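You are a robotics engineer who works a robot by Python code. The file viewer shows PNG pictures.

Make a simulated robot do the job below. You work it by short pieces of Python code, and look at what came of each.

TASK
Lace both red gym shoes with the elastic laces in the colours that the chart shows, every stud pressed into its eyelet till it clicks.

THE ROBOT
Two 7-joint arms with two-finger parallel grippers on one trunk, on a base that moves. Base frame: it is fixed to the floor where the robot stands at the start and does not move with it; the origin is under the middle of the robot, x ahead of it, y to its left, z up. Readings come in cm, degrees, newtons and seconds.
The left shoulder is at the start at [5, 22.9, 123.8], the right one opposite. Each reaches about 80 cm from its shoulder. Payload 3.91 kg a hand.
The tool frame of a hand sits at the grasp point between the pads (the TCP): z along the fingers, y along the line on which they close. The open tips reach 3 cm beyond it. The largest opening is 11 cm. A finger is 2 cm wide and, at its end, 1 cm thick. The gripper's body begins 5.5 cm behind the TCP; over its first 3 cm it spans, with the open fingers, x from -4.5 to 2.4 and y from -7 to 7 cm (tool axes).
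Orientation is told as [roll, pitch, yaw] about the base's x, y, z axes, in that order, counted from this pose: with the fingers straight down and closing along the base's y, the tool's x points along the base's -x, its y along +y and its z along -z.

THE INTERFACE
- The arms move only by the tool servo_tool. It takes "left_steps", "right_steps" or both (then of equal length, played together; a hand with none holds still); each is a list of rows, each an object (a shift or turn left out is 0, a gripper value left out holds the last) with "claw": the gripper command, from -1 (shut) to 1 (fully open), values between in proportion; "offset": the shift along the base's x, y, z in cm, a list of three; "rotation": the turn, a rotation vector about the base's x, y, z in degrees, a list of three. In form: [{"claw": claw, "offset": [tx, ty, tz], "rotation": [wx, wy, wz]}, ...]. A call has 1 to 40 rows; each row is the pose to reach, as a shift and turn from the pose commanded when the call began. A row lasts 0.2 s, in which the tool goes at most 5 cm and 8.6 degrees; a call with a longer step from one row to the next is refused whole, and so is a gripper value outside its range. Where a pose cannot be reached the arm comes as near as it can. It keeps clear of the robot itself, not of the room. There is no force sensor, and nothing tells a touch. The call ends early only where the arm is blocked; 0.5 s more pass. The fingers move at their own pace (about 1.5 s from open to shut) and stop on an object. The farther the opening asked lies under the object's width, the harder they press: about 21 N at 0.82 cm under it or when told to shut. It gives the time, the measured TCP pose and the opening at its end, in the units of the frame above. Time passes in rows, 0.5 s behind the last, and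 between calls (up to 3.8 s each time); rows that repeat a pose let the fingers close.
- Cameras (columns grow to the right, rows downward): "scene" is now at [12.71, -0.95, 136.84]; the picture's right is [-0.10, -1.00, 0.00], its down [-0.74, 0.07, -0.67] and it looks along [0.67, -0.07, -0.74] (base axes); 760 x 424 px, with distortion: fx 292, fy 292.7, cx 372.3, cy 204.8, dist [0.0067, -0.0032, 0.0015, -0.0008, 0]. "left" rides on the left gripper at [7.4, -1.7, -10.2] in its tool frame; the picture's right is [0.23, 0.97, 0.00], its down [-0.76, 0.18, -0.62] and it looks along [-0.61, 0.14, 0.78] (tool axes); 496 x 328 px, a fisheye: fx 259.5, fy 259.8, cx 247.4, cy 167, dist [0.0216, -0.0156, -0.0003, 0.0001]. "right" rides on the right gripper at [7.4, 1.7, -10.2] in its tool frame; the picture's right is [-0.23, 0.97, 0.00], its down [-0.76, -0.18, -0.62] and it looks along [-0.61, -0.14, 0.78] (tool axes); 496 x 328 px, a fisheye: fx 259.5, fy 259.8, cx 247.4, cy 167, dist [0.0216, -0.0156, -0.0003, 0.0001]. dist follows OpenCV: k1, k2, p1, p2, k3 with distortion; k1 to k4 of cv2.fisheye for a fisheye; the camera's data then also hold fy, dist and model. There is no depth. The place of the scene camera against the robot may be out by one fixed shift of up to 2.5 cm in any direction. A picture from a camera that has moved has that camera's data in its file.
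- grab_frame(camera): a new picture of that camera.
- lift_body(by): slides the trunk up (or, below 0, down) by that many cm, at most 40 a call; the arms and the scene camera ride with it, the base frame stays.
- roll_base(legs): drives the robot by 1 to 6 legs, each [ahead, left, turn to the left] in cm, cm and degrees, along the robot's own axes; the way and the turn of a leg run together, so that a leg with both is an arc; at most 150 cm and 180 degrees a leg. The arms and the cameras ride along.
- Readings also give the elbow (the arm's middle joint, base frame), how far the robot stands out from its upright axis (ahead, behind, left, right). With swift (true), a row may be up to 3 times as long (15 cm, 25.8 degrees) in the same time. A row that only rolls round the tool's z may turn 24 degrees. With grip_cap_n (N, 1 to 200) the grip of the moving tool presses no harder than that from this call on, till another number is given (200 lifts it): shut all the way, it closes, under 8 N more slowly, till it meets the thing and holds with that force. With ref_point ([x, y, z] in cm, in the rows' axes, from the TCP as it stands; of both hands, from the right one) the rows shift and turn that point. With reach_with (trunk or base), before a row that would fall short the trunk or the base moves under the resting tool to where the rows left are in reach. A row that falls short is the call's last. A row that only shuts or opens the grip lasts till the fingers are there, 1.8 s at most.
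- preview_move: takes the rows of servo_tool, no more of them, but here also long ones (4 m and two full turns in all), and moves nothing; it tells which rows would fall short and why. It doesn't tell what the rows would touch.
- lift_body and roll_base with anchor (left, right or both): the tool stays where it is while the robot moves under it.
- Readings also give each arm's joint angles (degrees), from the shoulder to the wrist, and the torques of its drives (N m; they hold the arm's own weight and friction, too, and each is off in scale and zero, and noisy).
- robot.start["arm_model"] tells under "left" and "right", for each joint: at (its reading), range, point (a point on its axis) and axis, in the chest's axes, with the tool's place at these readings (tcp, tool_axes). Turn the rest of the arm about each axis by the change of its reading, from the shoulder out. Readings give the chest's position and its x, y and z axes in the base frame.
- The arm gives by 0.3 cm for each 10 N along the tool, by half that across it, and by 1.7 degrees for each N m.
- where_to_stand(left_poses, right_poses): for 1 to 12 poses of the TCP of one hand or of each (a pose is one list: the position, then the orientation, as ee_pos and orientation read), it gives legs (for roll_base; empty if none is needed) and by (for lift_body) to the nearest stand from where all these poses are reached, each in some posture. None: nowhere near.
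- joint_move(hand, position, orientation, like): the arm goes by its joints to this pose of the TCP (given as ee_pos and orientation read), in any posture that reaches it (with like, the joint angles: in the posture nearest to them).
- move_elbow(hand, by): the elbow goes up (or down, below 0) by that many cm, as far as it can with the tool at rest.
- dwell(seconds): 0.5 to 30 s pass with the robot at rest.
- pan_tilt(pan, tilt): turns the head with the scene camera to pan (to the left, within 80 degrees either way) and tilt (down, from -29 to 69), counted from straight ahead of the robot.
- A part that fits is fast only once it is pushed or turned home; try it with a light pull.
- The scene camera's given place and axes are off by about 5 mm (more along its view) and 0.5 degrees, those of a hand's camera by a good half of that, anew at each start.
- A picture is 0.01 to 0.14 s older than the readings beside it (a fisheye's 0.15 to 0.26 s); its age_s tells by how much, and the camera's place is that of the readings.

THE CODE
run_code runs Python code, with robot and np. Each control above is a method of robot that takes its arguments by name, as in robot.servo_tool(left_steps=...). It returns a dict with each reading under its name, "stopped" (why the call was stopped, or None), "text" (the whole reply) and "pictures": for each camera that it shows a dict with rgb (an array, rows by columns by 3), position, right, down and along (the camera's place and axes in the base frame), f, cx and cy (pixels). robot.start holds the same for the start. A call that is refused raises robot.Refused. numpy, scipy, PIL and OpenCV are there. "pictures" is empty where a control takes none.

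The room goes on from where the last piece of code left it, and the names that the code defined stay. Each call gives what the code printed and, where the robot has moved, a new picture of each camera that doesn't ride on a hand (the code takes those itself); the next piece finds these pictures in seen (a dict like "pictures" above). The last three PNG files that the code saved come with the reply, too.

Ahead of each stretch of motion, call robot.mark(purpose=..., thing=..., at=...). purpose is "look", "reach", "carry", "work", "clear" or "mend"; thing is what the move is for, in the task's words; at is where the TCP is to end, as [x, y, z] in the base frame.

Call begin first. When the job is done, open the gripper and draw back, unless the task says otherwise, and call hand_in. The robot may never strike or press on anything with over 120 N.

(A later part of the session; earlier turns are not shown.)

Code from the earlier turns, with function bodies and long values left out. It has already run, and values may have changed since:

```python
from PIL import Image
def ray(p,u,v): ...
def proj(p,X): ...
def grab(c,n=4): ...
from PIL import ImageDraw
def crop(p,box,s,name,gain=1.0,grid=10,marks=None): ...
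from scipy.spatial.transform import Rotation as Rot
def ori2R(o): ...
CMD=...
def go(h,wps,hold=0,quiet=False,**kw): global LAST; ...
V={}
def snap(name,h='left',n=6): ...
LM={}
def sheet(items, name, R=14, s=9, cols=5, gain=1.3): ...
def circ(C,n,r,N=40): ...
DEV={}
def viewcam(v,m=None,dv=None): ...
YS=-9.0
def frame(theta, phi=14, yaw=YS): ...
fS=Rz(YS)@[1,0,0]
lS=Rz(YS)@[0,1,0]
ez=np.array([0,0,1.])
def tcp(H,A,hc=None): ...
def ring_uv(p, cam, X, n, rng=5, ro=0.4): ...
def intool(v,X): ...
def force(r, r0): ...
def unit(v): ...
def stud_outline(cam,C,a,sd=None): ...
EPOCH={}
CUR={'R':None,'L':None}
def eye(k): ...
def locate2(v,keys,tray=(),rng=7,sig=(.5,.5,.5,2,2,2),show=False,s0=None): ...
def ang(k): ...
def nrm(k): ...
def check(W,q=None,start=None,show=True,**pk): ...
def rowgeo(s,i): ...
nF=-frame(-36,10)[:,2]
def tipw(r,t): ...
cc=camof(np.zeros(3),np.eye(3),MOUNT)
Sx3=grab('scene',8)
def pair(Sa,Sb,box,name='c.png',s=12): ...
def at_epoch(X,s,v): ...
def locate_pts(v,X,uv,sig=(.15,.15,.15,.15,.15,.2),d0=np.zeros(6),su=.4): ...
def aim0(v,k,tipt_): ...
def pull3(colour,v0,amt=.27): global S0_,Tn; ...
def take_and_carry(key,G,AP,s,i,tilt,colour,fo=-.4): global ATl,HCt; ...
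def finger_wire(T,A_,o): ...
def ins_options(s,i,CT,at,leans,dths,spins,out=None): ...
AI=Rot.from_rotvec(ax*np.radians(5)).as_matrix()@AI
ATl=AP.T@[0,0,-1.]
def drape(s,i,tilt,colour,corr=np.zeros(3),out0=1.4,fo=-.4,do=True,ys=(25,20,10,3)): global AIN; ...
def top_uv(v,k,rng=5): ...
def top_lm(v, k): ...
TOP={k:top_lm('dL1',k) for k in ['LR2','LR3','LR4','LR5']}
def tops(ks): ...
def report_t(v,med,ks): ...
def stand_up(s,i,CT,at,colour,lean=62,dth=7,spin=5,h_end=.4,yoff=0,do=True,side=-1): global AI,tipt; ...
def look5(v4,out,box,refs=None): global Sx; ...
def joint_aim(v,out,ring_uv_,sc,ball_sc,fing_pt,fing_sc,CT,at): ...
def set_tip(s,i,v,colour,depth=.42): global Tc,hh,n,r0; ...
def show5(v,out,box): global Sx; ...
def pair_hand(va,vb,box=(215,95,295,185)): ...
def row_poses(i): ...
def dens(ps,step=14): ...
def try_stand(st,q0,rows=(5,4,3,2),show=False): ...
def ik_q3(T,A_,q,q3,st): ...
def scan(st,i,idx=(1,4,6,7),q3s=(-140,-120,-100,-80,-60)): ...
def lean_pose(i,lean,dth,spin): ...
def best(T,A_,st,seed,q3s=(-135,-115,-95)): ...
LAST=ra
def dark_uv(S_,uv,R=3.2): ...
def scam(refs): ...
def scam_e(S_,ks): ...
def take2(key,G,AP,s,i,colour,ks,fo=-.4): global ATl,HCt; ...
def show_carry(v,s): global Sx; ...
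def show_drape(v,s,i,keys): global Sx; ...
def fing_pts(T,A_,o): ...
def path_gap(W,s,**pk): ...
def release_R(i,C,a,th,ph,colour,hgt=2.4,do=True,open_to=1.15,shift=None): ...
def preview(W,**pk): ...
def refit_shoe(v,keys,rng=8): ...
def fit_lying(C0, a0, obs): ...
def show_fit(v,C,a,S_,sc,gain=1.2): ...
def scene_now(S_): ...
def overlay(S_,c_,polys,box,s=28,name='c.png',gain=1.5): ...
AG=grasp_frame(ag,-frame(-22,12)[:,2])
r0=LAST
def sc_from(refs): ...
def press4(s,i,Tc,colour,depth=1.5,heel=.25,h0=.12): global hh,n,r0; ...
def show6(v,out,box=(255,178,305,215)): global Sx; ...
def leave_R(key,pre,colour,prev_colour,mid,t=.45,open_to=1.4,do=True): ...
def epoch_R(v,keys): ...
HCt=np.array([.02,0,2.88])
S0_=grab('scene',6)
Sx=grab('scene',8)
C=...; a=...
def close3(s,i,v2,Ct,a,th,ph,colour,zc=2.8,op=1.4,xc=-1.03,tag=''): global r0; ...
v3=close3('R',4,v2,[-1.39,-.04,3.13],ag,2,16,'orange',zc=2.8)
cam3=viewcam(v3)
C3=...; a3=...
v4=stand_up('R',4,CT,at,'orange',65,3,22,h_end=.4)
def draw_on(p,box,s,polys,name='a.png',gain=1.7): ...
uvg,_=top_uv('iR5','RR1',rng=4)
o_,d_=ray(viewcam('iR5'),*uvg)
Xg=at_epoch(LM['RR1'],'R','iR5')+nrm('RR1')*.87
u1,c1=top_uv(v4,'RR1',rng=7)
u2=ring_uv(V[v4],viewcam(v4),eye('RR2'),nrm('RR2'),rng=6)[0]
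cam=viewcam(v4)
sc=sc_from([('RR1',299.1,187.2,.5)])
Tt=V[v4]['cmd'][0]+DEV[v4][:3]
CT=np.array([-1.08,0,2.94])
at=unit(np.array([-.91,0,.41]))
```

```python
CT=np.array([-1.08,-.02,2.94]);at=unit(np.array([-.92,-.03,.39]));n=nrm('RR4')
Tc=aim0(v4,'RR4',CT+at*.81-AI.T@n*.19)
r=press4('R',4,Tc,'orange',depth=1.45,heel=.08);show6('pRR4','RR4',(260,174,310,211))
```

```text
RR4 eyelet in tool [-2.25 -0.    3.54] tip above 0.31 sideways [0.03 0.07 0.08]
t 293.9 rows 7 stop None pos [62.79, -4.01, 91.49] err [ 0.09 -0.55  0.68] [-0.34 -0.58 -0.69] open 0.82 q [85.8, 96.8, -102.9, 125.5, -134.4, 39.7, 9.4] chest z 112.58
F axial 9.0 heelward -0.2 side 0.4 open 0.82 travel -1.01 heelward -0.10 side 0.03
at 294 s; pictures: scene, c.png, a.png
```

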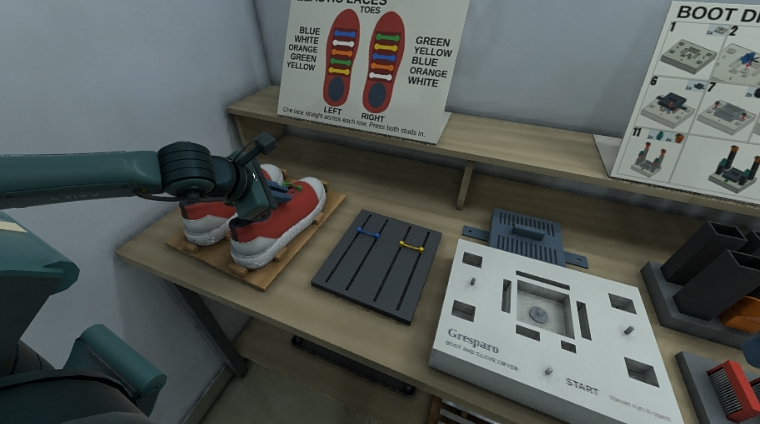

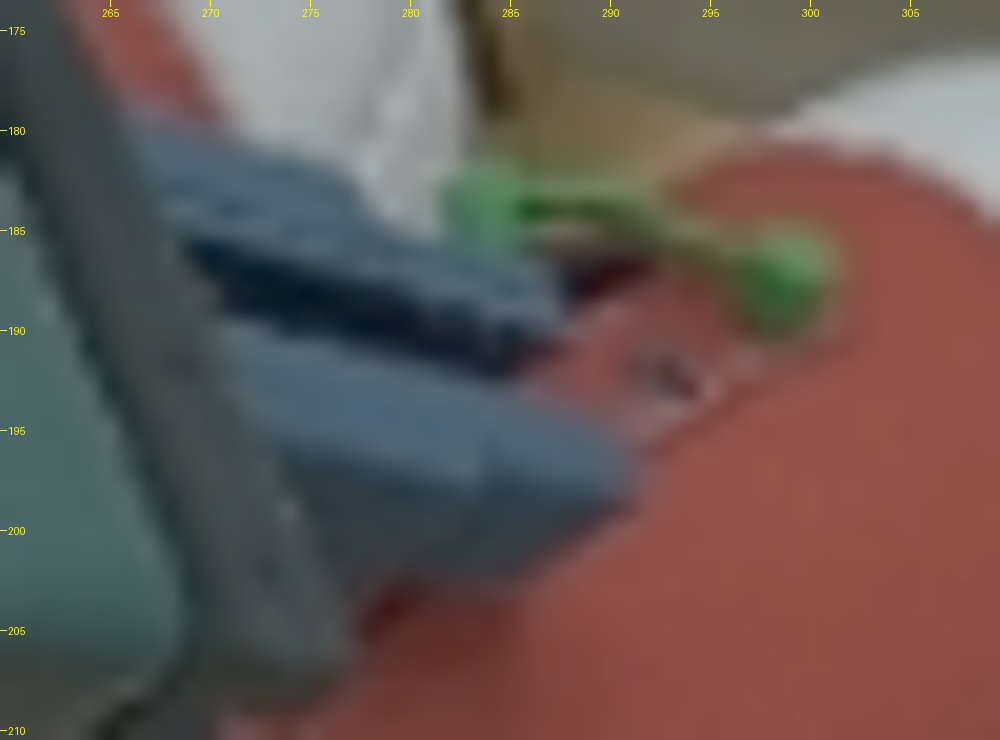

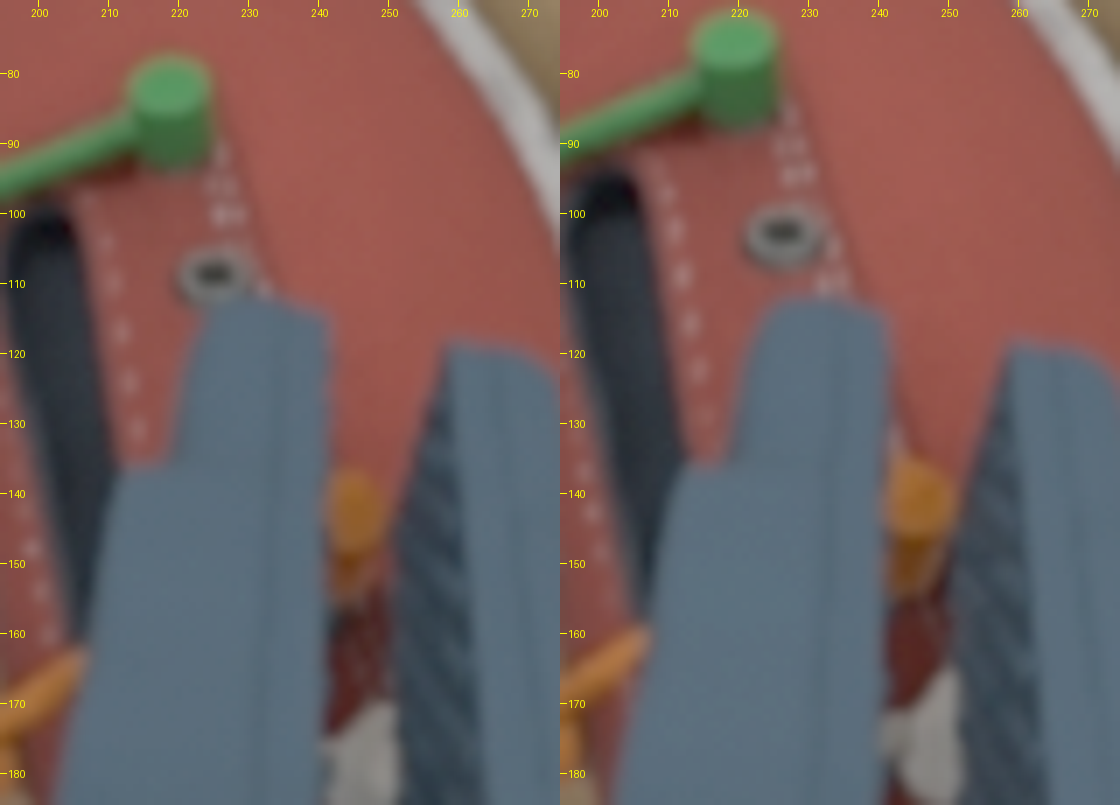

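```python
def seat_check(vv,out,marks,CTn):
    e=np.array(V[vv]['ee'][0])-V[vv]['cmd'][0];e0=np.array(V[v4]['ee'][0])-V[v4]['cmd'][0]
    dr=np.degrees(Rot.from_matrix(ori2R(V[vv]['ee'][1])@V[vv]['cmd'][1].T).as_rotvec())
    locate_pts(vv,[m[0] for m in marks],[m[1] for m in marks],d0=np.r_[DEV[v4][:3]+e-e0,dr],su=.4)
    Et=intool(vv,eye(out));nt=AI.T@n;print('eyelet in tool',Et,'head over eyelet',((np.array(CTn)-Et)@nt).round(2),'seated head would show at',proj(cc,Et+nt*.47));return Et
vv='pRR4';DEV[vv]=np.r_[DEV[v4][:3]+np.array([.07,-.5,.51]),0,0,0]
u1=top_uv(vv,'RR1',rng=8)[0];u2=ring_uv(V[vv],viewcam(vv),eye('RR2'),nrm('RR2'),rng=7)[0];print(u1,u2)
Et=seat_check(vv,'RR4',[(tops(['RR1'])[0],u1),(eye('RR2'),u2+[0,.3])],CT+[.1,0,-.04]);nt=AI.T@n
sheet([(V[vv],'seated',proj(cc,CT)[0],stud_outline(cc,Et+nt*.47,-nt)),(V[vv],'raw',proj(cc,CT)[0],[])],'b.png',R=17,s=15,cols=2,gain=1.9)
```

```text
[219.46  75.18] [226.45 103.43]
pRR4 [-0.1  -0.46  0.64 -0.34 -0.58 -0.75] [ 0.6 -0.6 -0.6  0.5]
eyelet in tool [-1.48 -0.03  3.04] head over eyelet 0.51 seated head would show at [[241.79 146.66]]
at 294 s; pictures: b.png
```

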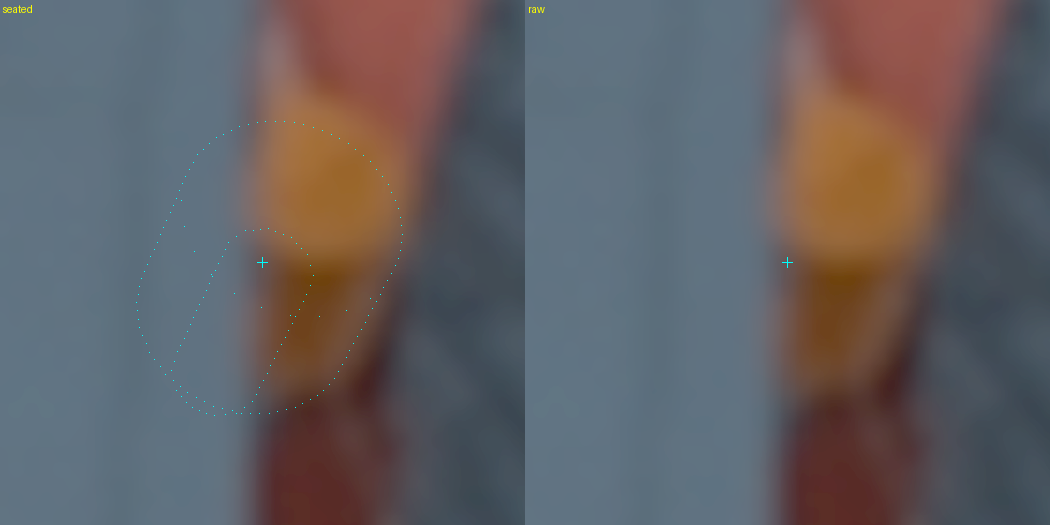

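```python
robot.mark(purpose='work',thing='orange lace, second stud',at=(CMD['left'][0]-n*.27).tolist())
r=go('left',[(CMD['left'][0]-n*.27,AI,None)],hold=1);show6('p2RR4','RR4',(260,174,310,211))
r=pull3('orange',v4,amt=.42);show6('uRR4','RR4',(260,174,310,211))
def trio(vs,box=(195,70,275,185),s=6):
    ims=[crop(V[k],box,s,'a.png',1.8) for k in vs];im=Image.new('RGB',(ims[0].width*len(vs),ims[0].height))
    for j,x in enumerate(ims): im.paste(x,(x.width*j,0))
    im.save('a.png')
trio(['pRR4','p2RR4','uRR4']);pair(S0_,Sx,(260,175,310,212))
```

```text
t 294.4 rows 2 stop None pos [62.88, -3.78, 91.44] err [ 0.19 -0.5   0.83] [-0.22 -0.8  -0.73] open 0.84 q [85.6, 96.9, -103.0, 125.4, -134.6, 39.1, 9.3] chest z 112.58
F axial 11.9 heelward -1.9 side -0.1 open 0.84 travel -1.19 heelward -0.10 side -0.17
t 295.3 rows 4 stop None pos [63.0, -3.89, 91.66] err [0.07 0.19 0.02] [0.09 0.32 0.03] open 0.83 q [86.0, 96.0, -101.9, 125.4, -132.8, 41.8, 8.9] chest z 112.51
F axial -0.8 heelward -0.1 side -4.4 open 0.83 travel -0.99 heelward -0.09 side -0.24
at 295 s; pictures: scene, a.png, c.png
```

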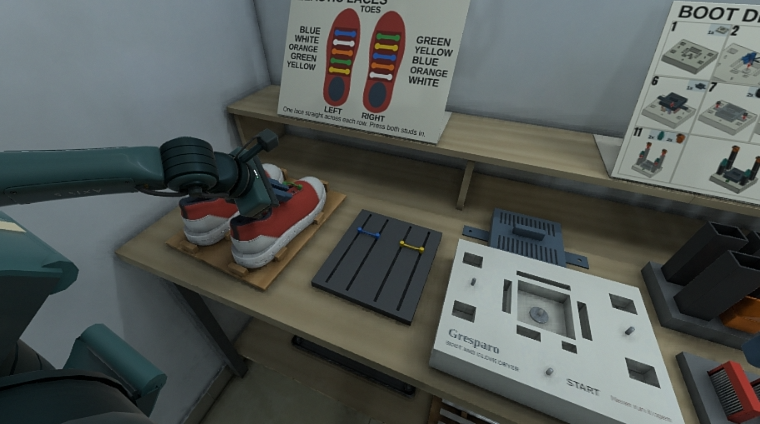

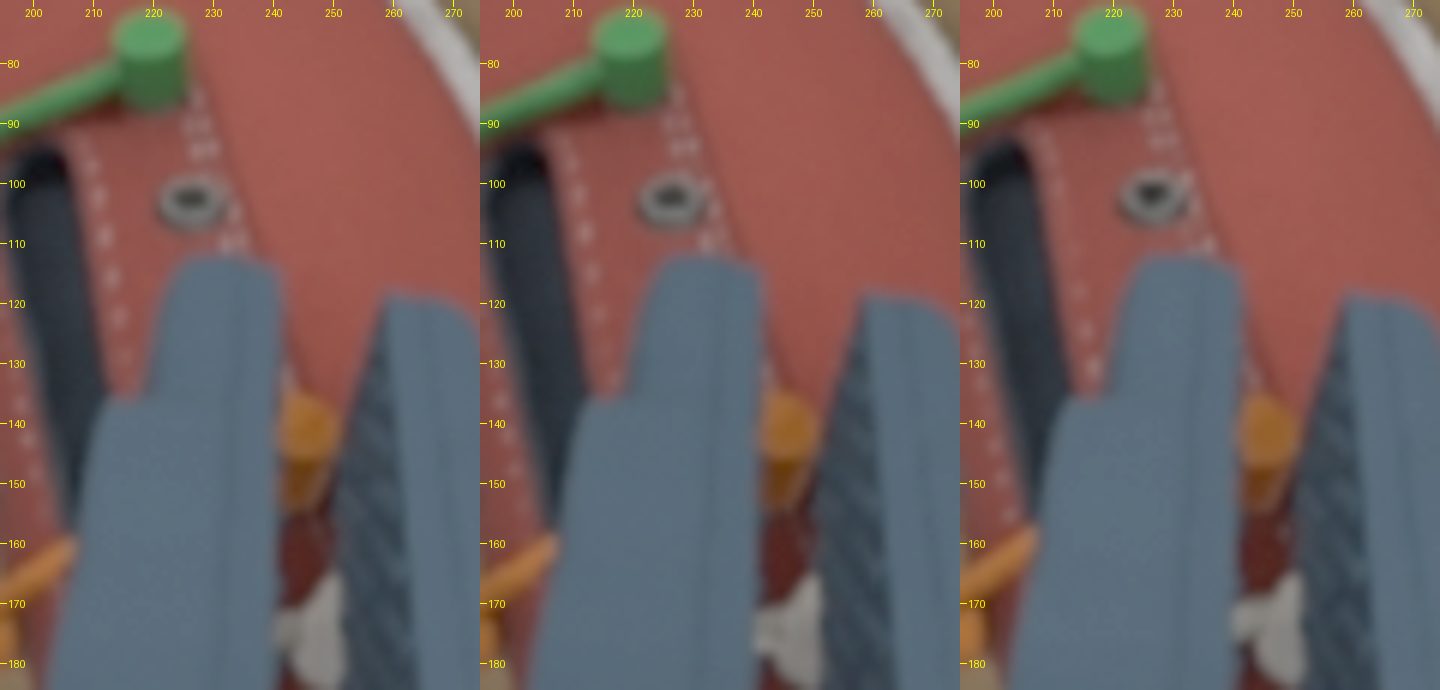

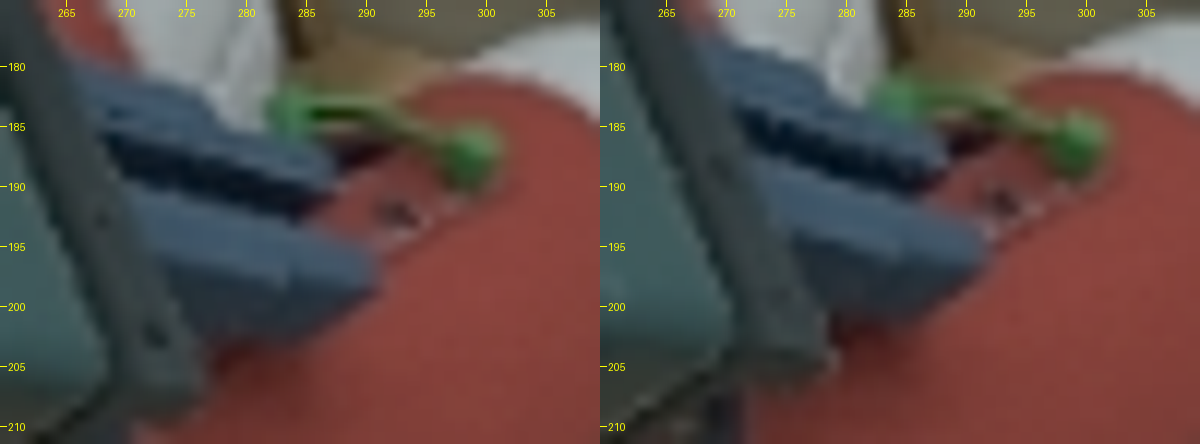

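```python
Tn=CMD['left'][0]+AI[:,1]*.12-n*.08
robot.mark(purpose='work',thing='orange lace, light pull',at=(Tn+n*.36).tolist())
r=go('left',[(Tn+n*.36,AI,None)],hold=2);show6('u2RR4','RR4',(260,174,310,211));trio(['p2RR4','uRR4','u2RR4']);pair(S0_,Sx,(260,175,310,212))
```

```text
t 296.0 rows 3 stop None pos [63.0, -4.2, 91.75] err [ 0.12  0.14 -0.04] [0.09 0.32 0.03] open 0.83 q [86.1, 96.0, -101.7, 125.9, -132.9, 42.4, 9.3] chest z 112.52
F axial -2.7 heelward 0.8 side -3.3 open 0.83 travel -0.72 heelward -0.19 side -0.08
at 296 s; pictures: scene, a.png, c.png
```

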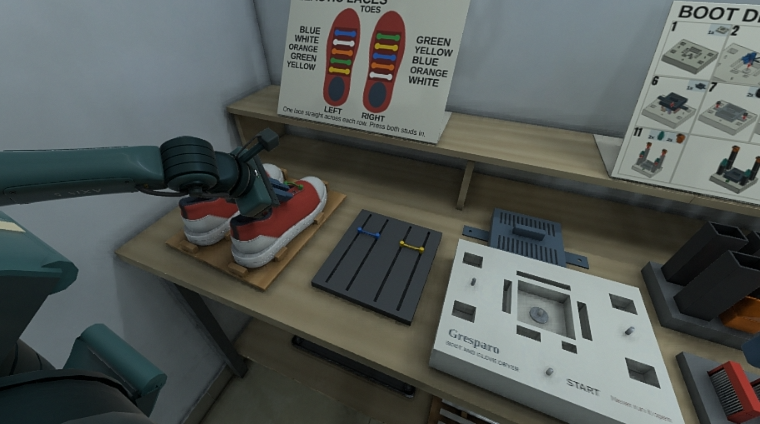

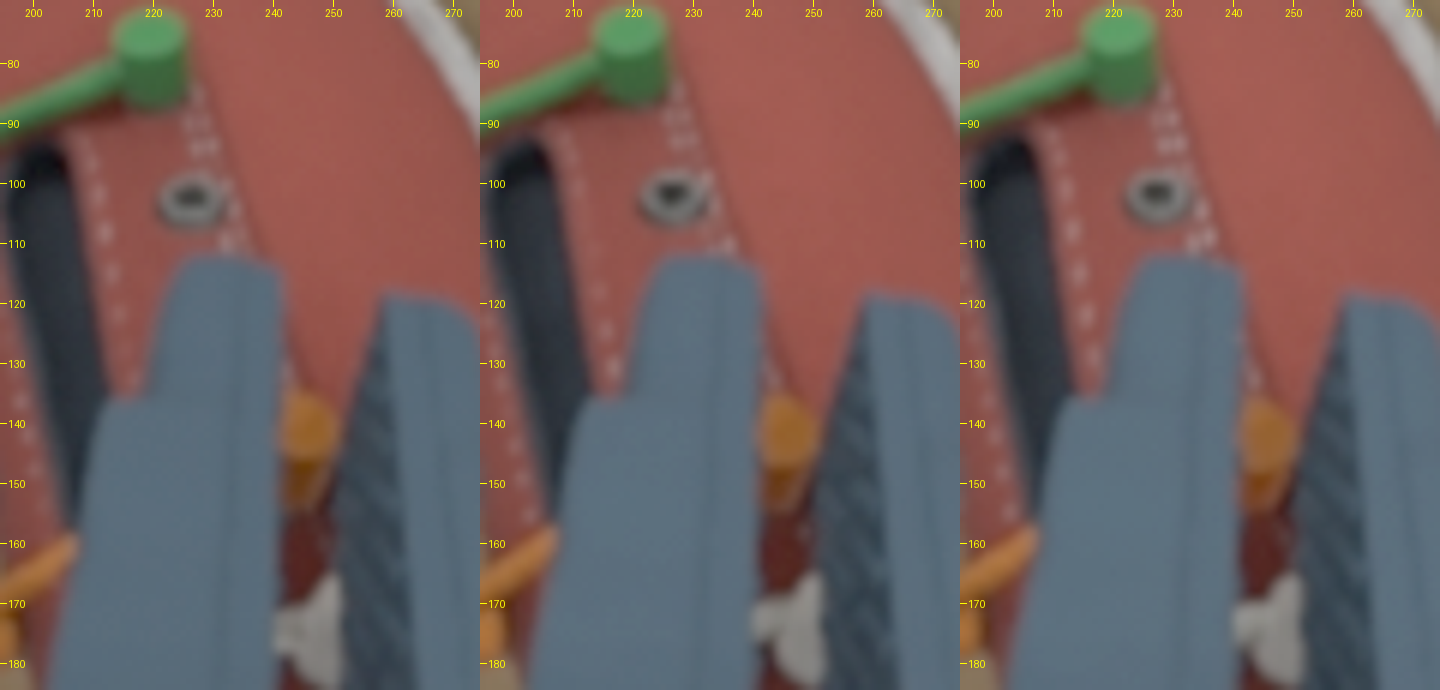

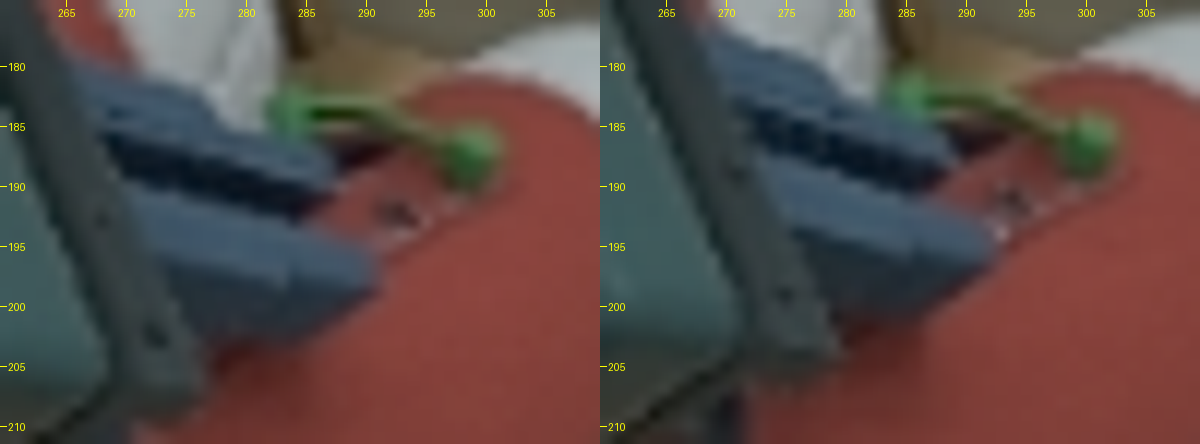

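```python
v,G,AP=leave_R('A2L',-10,'blue','orange',(65,-11,95))
```

```text
13 {'wall': 27.7, 'shoe': 3.6, 'shelf': 13.2, 'box': 9.0, 'elbow': 10.5, 'ikerr': 0.0} [  87.   42. -102.   85.  -98.   83.  -42.]
[3.6, 9, 9, 9, 9, 9, 9, 9]
t 300.3 rows 15 stop None pos [68.55, -19.4, 85.05] err [ 0.08 -0.16  0.11] [ 0.23  0.17 -0.01] open 2.22 q [89.5, 41.8, -105.4, 84.7, -95.9, 81.8, -42.0] chest z 112.52
elbow [49.62, -0.2, 111.99]
{'A2L': array([248., 115.]), 'A2R': array([265.,  53.]), 'B2L': array([297., -44.]), 'B2R': array([ 322., -120.])}
at 300 s; pictures: scene, a.png, c.png
```

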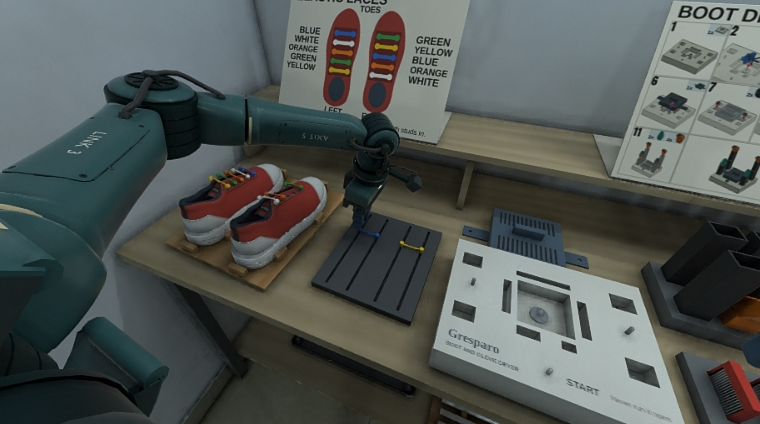

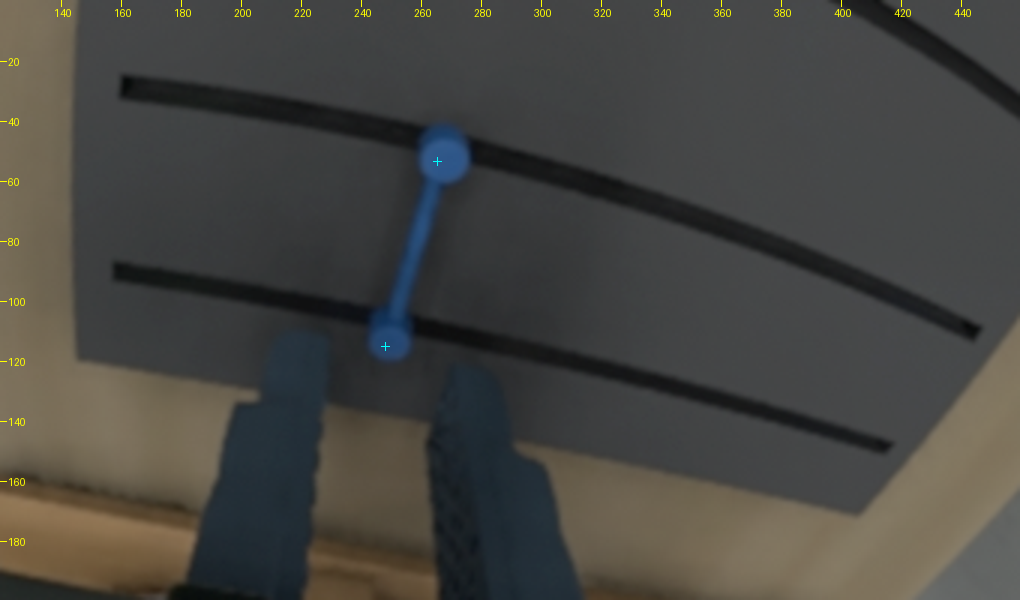

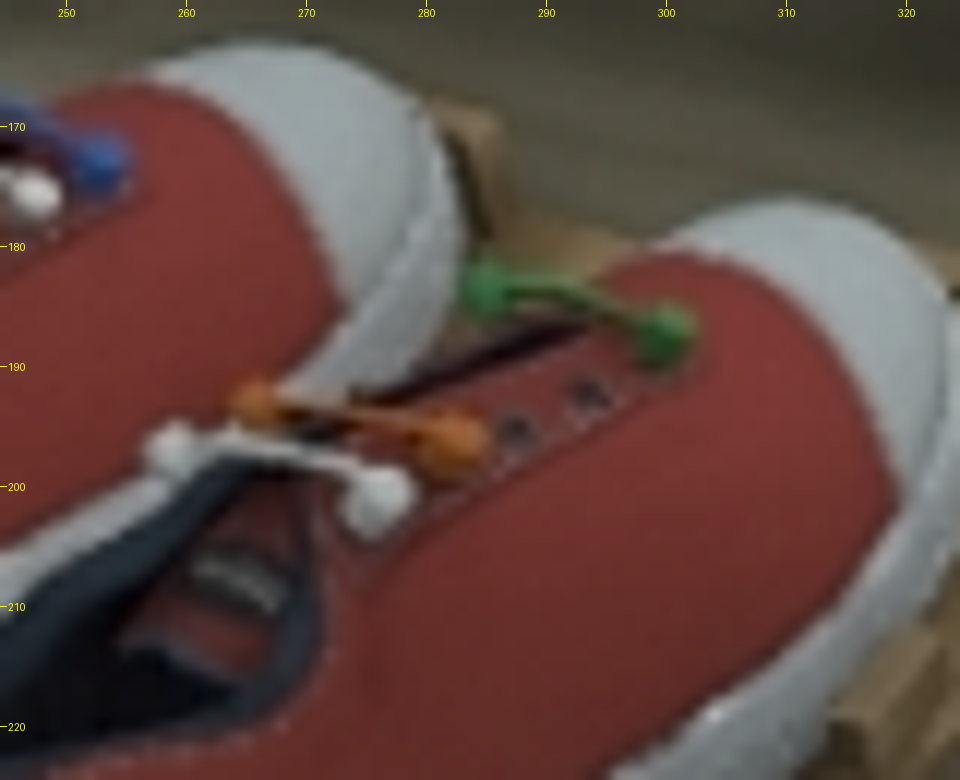

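```python
ks=['A2L','A2R']
locate2(v,[],ks,rng=8,sig=(.15,.15,.12,.2,.2,.3),show=True,s0=DEV[v])
t=intool(v,LM['A2L']);want=AP.T@(LM['A2L']-G);Gc=CMD['left'][0]+AP@(t-want);print(t,want,Gc-G)
v=take_and_carry('A2L',Gc,AP,'R',3,42,'blue');show_carry(v,'R');print(HCt)
```

```text
hA2L [ 0.18 -0.08  0.09  0.03 -0.02  0.4 ] res 0.8
[0.25 0.18 4.75] [-0.09 -0.    2.49] [-0.17  0.08 -0.09]
t 301.8 rows 4 stop None pos [68.46, -19.29, 82.83] err [ 0.16 -0.13  0.18] [ 0.21  0.07 -0.03] open 0.73 q [87.2, 41.1, -106.0, 83.5, -97.2, 79.5, -41.8] chest z 112.52
15 {'wall': 17.5, 'shoe': 9.9, 'shelf': 13.4, 'box': 9.0, 'elbow': 13.0, 'ikerr': 0.0} [ 93.  75. -94.  78. -62.  86. -58.]
t 305.3 rows 17 stop None pos [66.08, -1.73, 96.18] err [ 0.16 -0.01  0.14] [ 0.14 -0.04  0.1 ] open 0.73 q [93.5, 74.6, -94.0, 77.8, -61.7, 86.5, -57.5] chest z 112.72
elbow [37.49, 12.55, 112.84]
[-0.02 -0.    2.88]
at 306 s; pictures: scene, a.png, c.png
```

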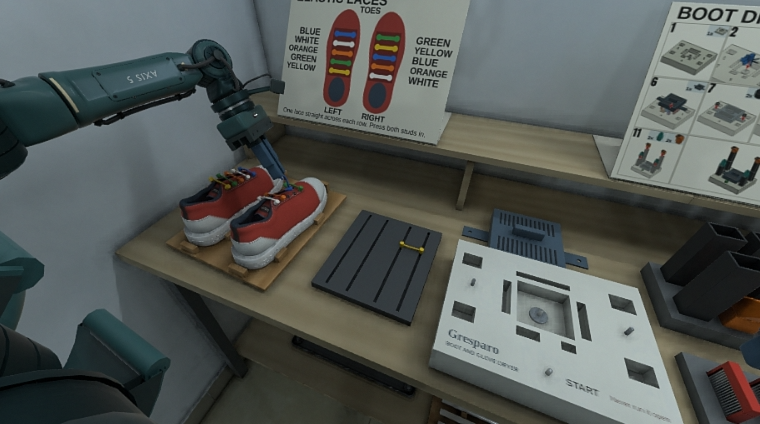

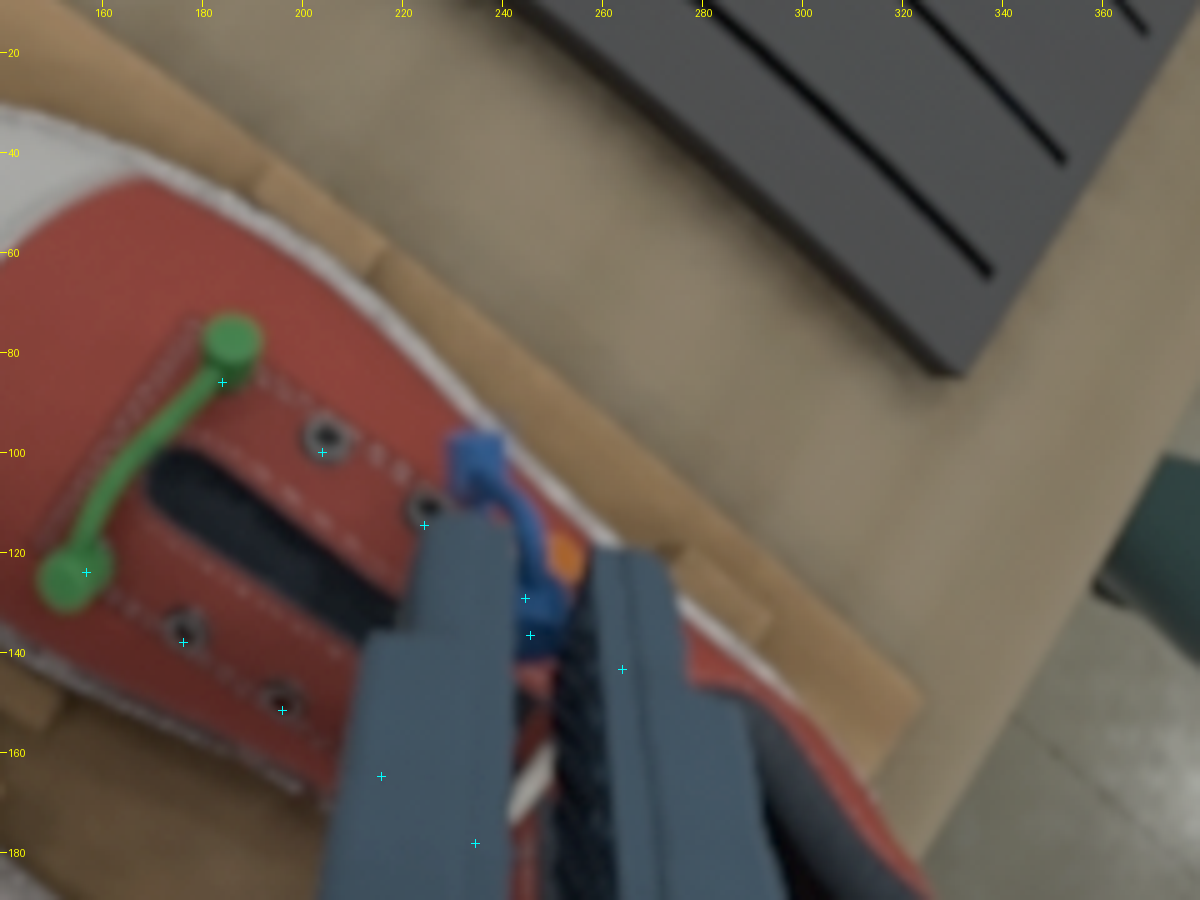

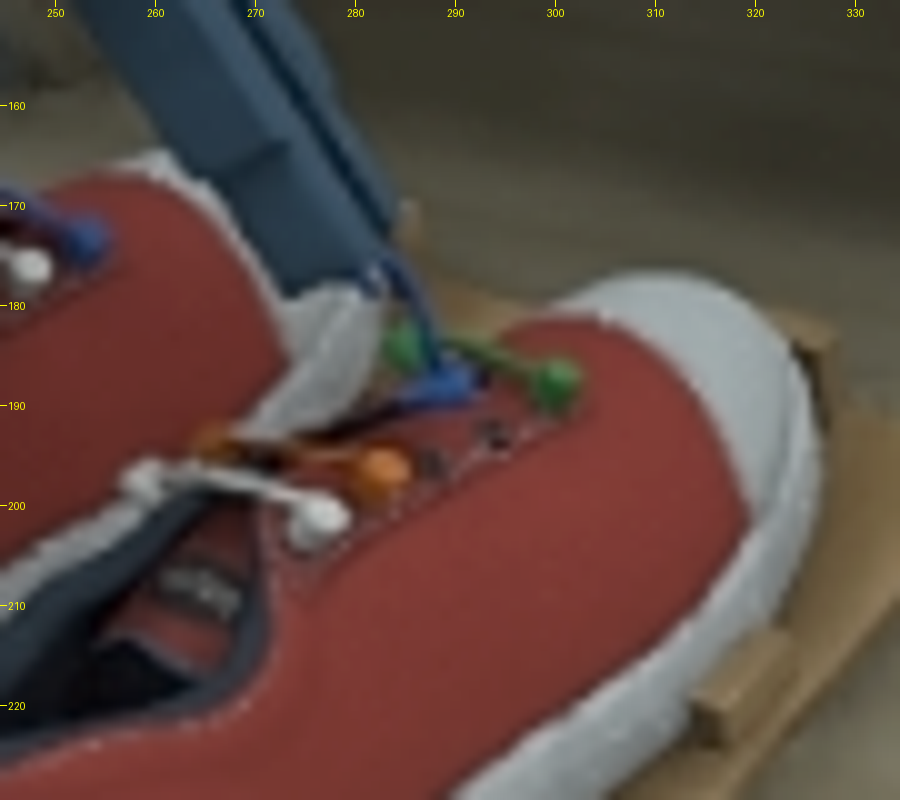

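```python
keys=['RR2','RL2','RL3'];epoch_R(v,keys);cam=viewcam(v)
sheet([(V[v],'held',proj(cc,HCt-ATl*.4)[0],stud_outline(cc,HCt,ATl)),(V[v],'raw',proj(cc,HCt-ATl*.4)[0],[])]+[(V[v],k,proj(cam,eye(k))[0],[proj(cam,circ(eye(k),nrm(k),.42))]) for k in keys+['RR3']],'a.png',R=14,s=11,cols=3,gain=1.9)
def drape2(s,i,tilt,colour,fo=-.4,ys=(28,22,8),spin=-8,out0=1.4,do=True):
    global AIN
    med,out,sg,rid=rowgeo(s,i);th,ph=ang(med);n=nrm(med);E=eye(med)
    Rs=lambda d:Rot.from_rotvec(n*np.radians(d)).as_matrix()
    AIN=Rs(spin)@frame(-sg*tilt,ph)
    P_=lambda lat,z,f=0:rid+lS*sg*lat+ez*z+fS*f
    tip=HCt+ATl*1.0;Tend=E+n*(out0-1.0)-AIN@tip;W=[]
    for H,t,y,sp in zip([P_(1.6,3.4,fo),P_(.7,2.5,fo),P_(-.7,1.9,fo*.7),P_(-1.9,1.2,.1+fo*.25)],(27,30,34,38),tuple(ys)+(0,),(0,0,0,spin*.7)):
        A_=Rs(sp)@frame(-sg*min(t,tilt),ph,YS-sg*y);W.append((tcp(H,A_,HCt),A_,None,.45))
    W+=[(Tend+ez*.45+lS*sg*.1,AIN,None,.3),(Tend,AIN,None)]
    check(W)
    Ts=E+n*.47-AIN@HCt;print('neighbours in tool when seated',[(k,(AIN.T@(eye(k)+nrm(k)*.87-Ts)).round(2)) for k in(med[:2]+str(i-1),med[:2]+str(i+1))])
    if not do: return
    robot.mark(purpose='carry',thing=colour+' lace',at=Tend.tolist())
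    r=go('left',W,hold=2);v='e'+s+str(i);snap(v);EPOCH[v]=dict(CUR);return v
drape2('R',3,42,'blue',do=False)
```

```text
R16 [-0.14 -0.04 -0.01 -0.01 -0.    0.31] [ 0.03  0.01  0.06  0.   -0.01 -0.01] read [ 0.16 -0.01  0.14]
17 {'wall': 8.7, 'shoe': 2.2, 'shelf': 14.4, 'box': 9.0, 'elbow': 12.7, 'ikerr': 0.0} [  80.   61.  -93.   41.  -47.  101. -111.]
neighbours in tool when seated [('RL2', array([-0.26, -1.93,  2.46])), ('RL4', array([0.18, 1.91, 2.43]))]
at 306 s; pictures: a.png
```

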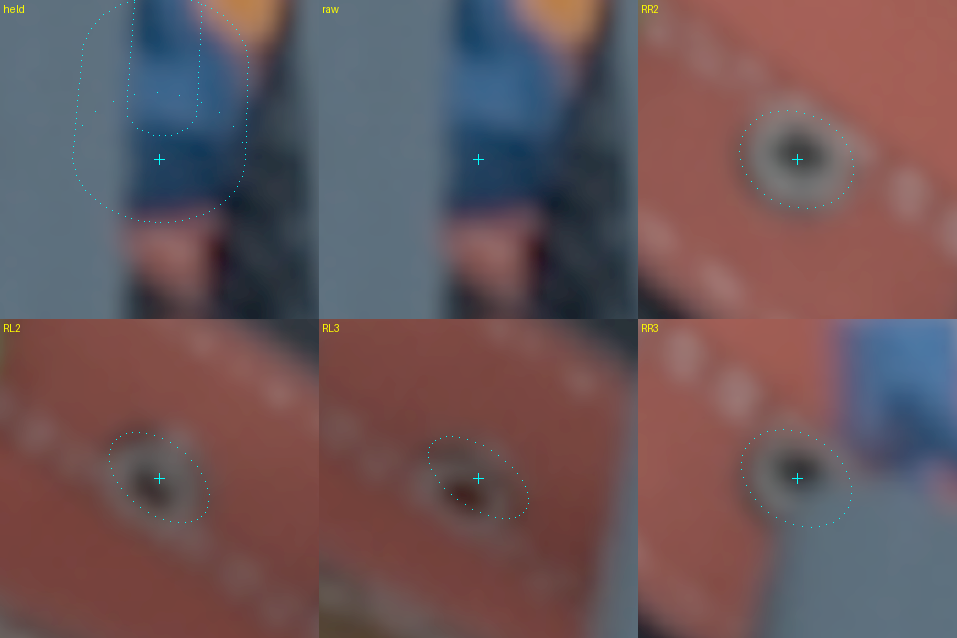

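```python
HCt=np.array([.01,0,2.88])
v=drape2('R',3,42,'blue')
Tc=show_drape(v,'R',3,['RL2','RR2'])
sheet([(V[k],k,proj(cc,HCt)[0],stud_outline(cc,HCt,ATl)) for k in('eR5','eR4','eR3')],'b.png',R=14,s=12,cols=3,gain=2)
```

```text
17 {'wall': 8.7, 'shoe': 2.2, 'shelf': 14.4, 'box': 9.0, 'elbow': 12.6, 'ikerr': 0.0} [  80.   61.  -93.   41.  -47.  101. -111.]
neighbours in tool when seated [('RL2', array([-0.23, -1.93,  2.46])), ('RL4', array([0.21, 1.91, 2.43]))]
t 309.8 rows 19 stop None pos [67.63, 2.8, 90.38] err [-0.07 -0.01 -0.06] [ 0.05 -0.28 -0.15] open 0.76 q [79.2, 61.6, -90.6, 41.1, -48.3, 100.8, -110.8] chest z 112.72
eR3 [-0.13  0.07 -0.    0.    0.   -0.06] res 0.4
RL3 eyelet in tool [ 0.3  -0.14  4.27] tip above 0.42 sideways [ 0.04 -0.14 -0.01]
at 310 s; pictures: scene, a.png, c.png, b.png
```

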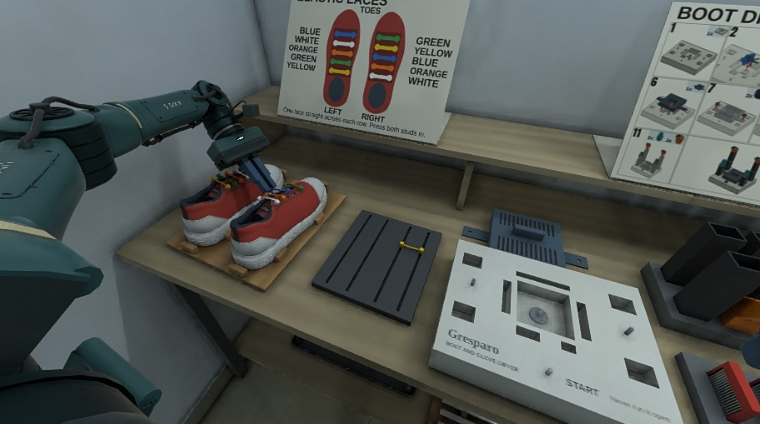

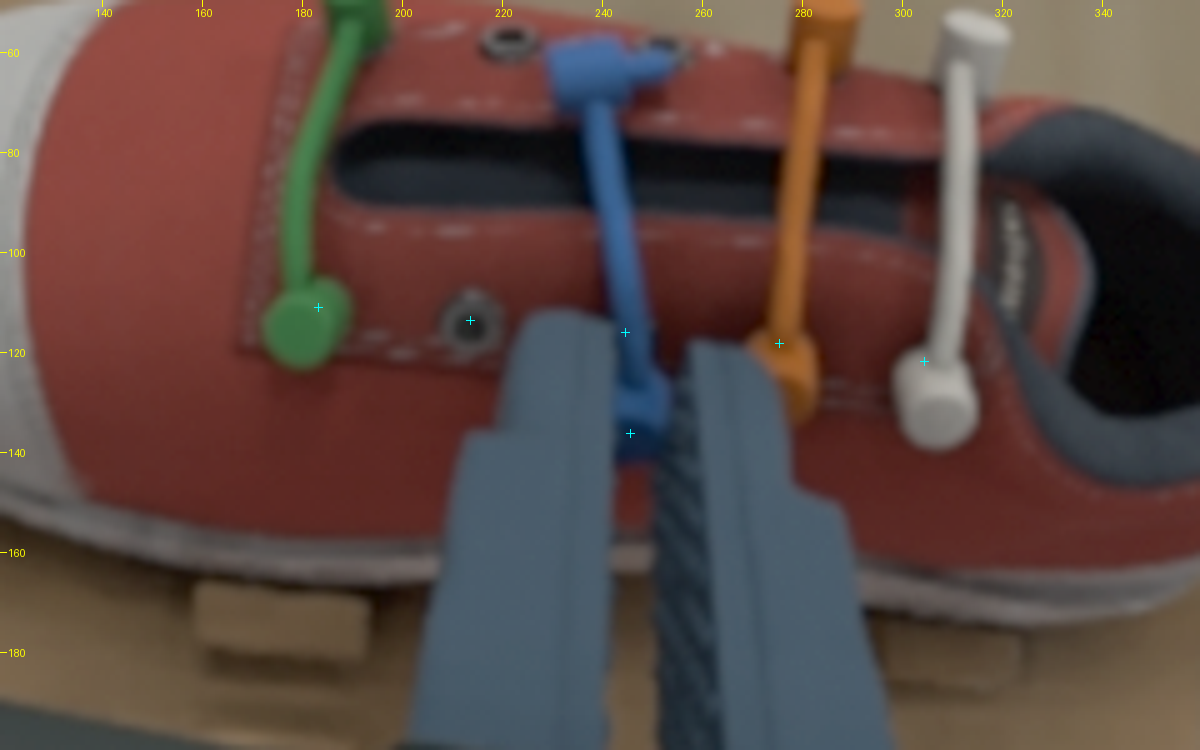

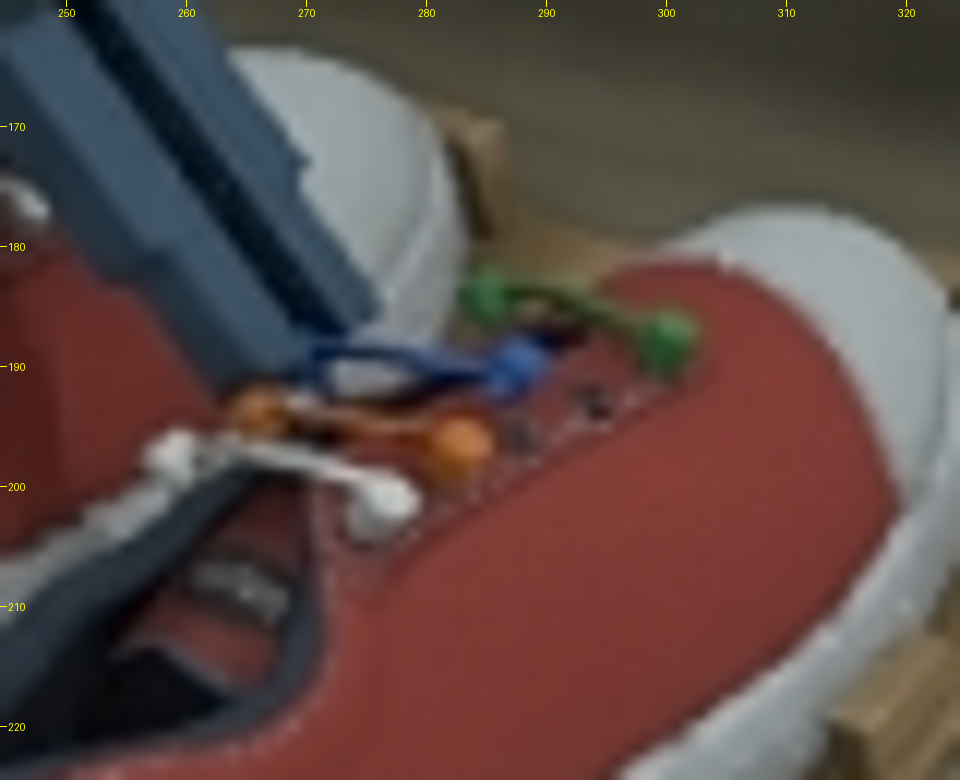

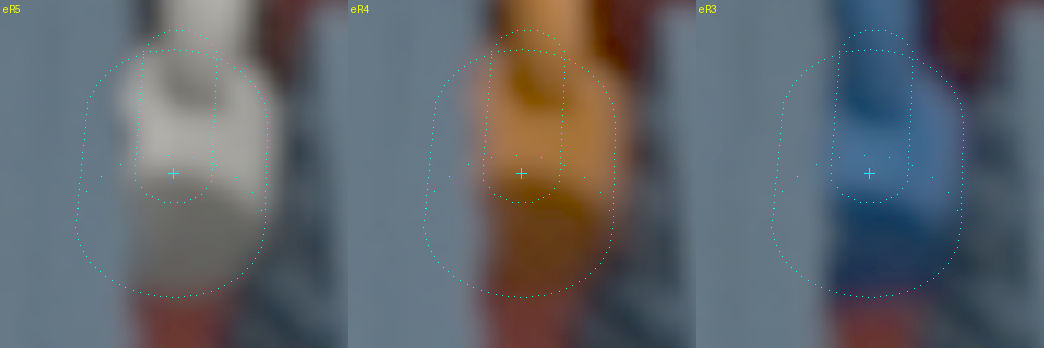

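```python
HCt=np.array([-.04,0,2.88]);ATl=unit(np.array([.25,0,.97]))
Tc=aim0(v,'RL3',HCt+ATl)
def press1R(i,Tc,colour,depth=1.35):
    global n,r0,nF,S0_
    med,out,sg,rid=rowgeo('R',i);n=nrm(med);th,ph=ang(med);r0=LAST
    nF=-frame(min(abs(th),47),ph*.85)[:,2]
    robot.mark(purpose='work',thing=colour+' lace, first stud',at=(Tc-nF*depth).tolist())
    r=go('left',[(Tc+n*.18,AIN,None),(Tc-n*.1,AIN,None),(Tc-n*.1-nF*(depth-.1)*.55,AIN,None),(Tc-n*.1-nF*(depth-.1),AIN,None)],hold=2)
    v='p'+med;snap(v);EPOCH[v]=dict(CUR);DEV[v]=np.r_[np.array(r['left_ee_pos'])-CMD['left'][0],0,0,0]
    F=AIN@force(r,r0);print('F axial %.1f'%(F@-n),F,'travel',((tipw(r,HCt)-tipw(r0,HCt))@n).round(2))
    S0_=grab('scene',6);crop(S0_,(260,174,305,206),24,'c.png',1.2,grid=5);crop(V[v],(160,35,320,150),7,'a.png',1.5,grid=10,marks=proj(viewcam(v),[eye('RL%d'%j) for j in(2,3)]+[eye('RR%d'%j) for j in(2,3)]))
    return r
r=press1R(3,Tc,'blue',1.4)
```

```text
RL3 eyelet in tool [ 0.3  -0.14  4.27] tip above 0.44 sideways [ 0.01 -0.14 -0.  ]
t 311.1 rows 6 stop None pos [67.52, 2.07, 89.94] err [0.12 0.63 0.7 ] [ 0.12 -0.45  0.08] open 0.79 q [78.4, 62.0, -90.3, 43.5, -48.1, 98.9, -109.6] chest z 112.68
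F axial 13.7 [ -0.01 -10.27  -9.79] travel -0.85
at 311 s; pictures: scene, c.png, a.png
```

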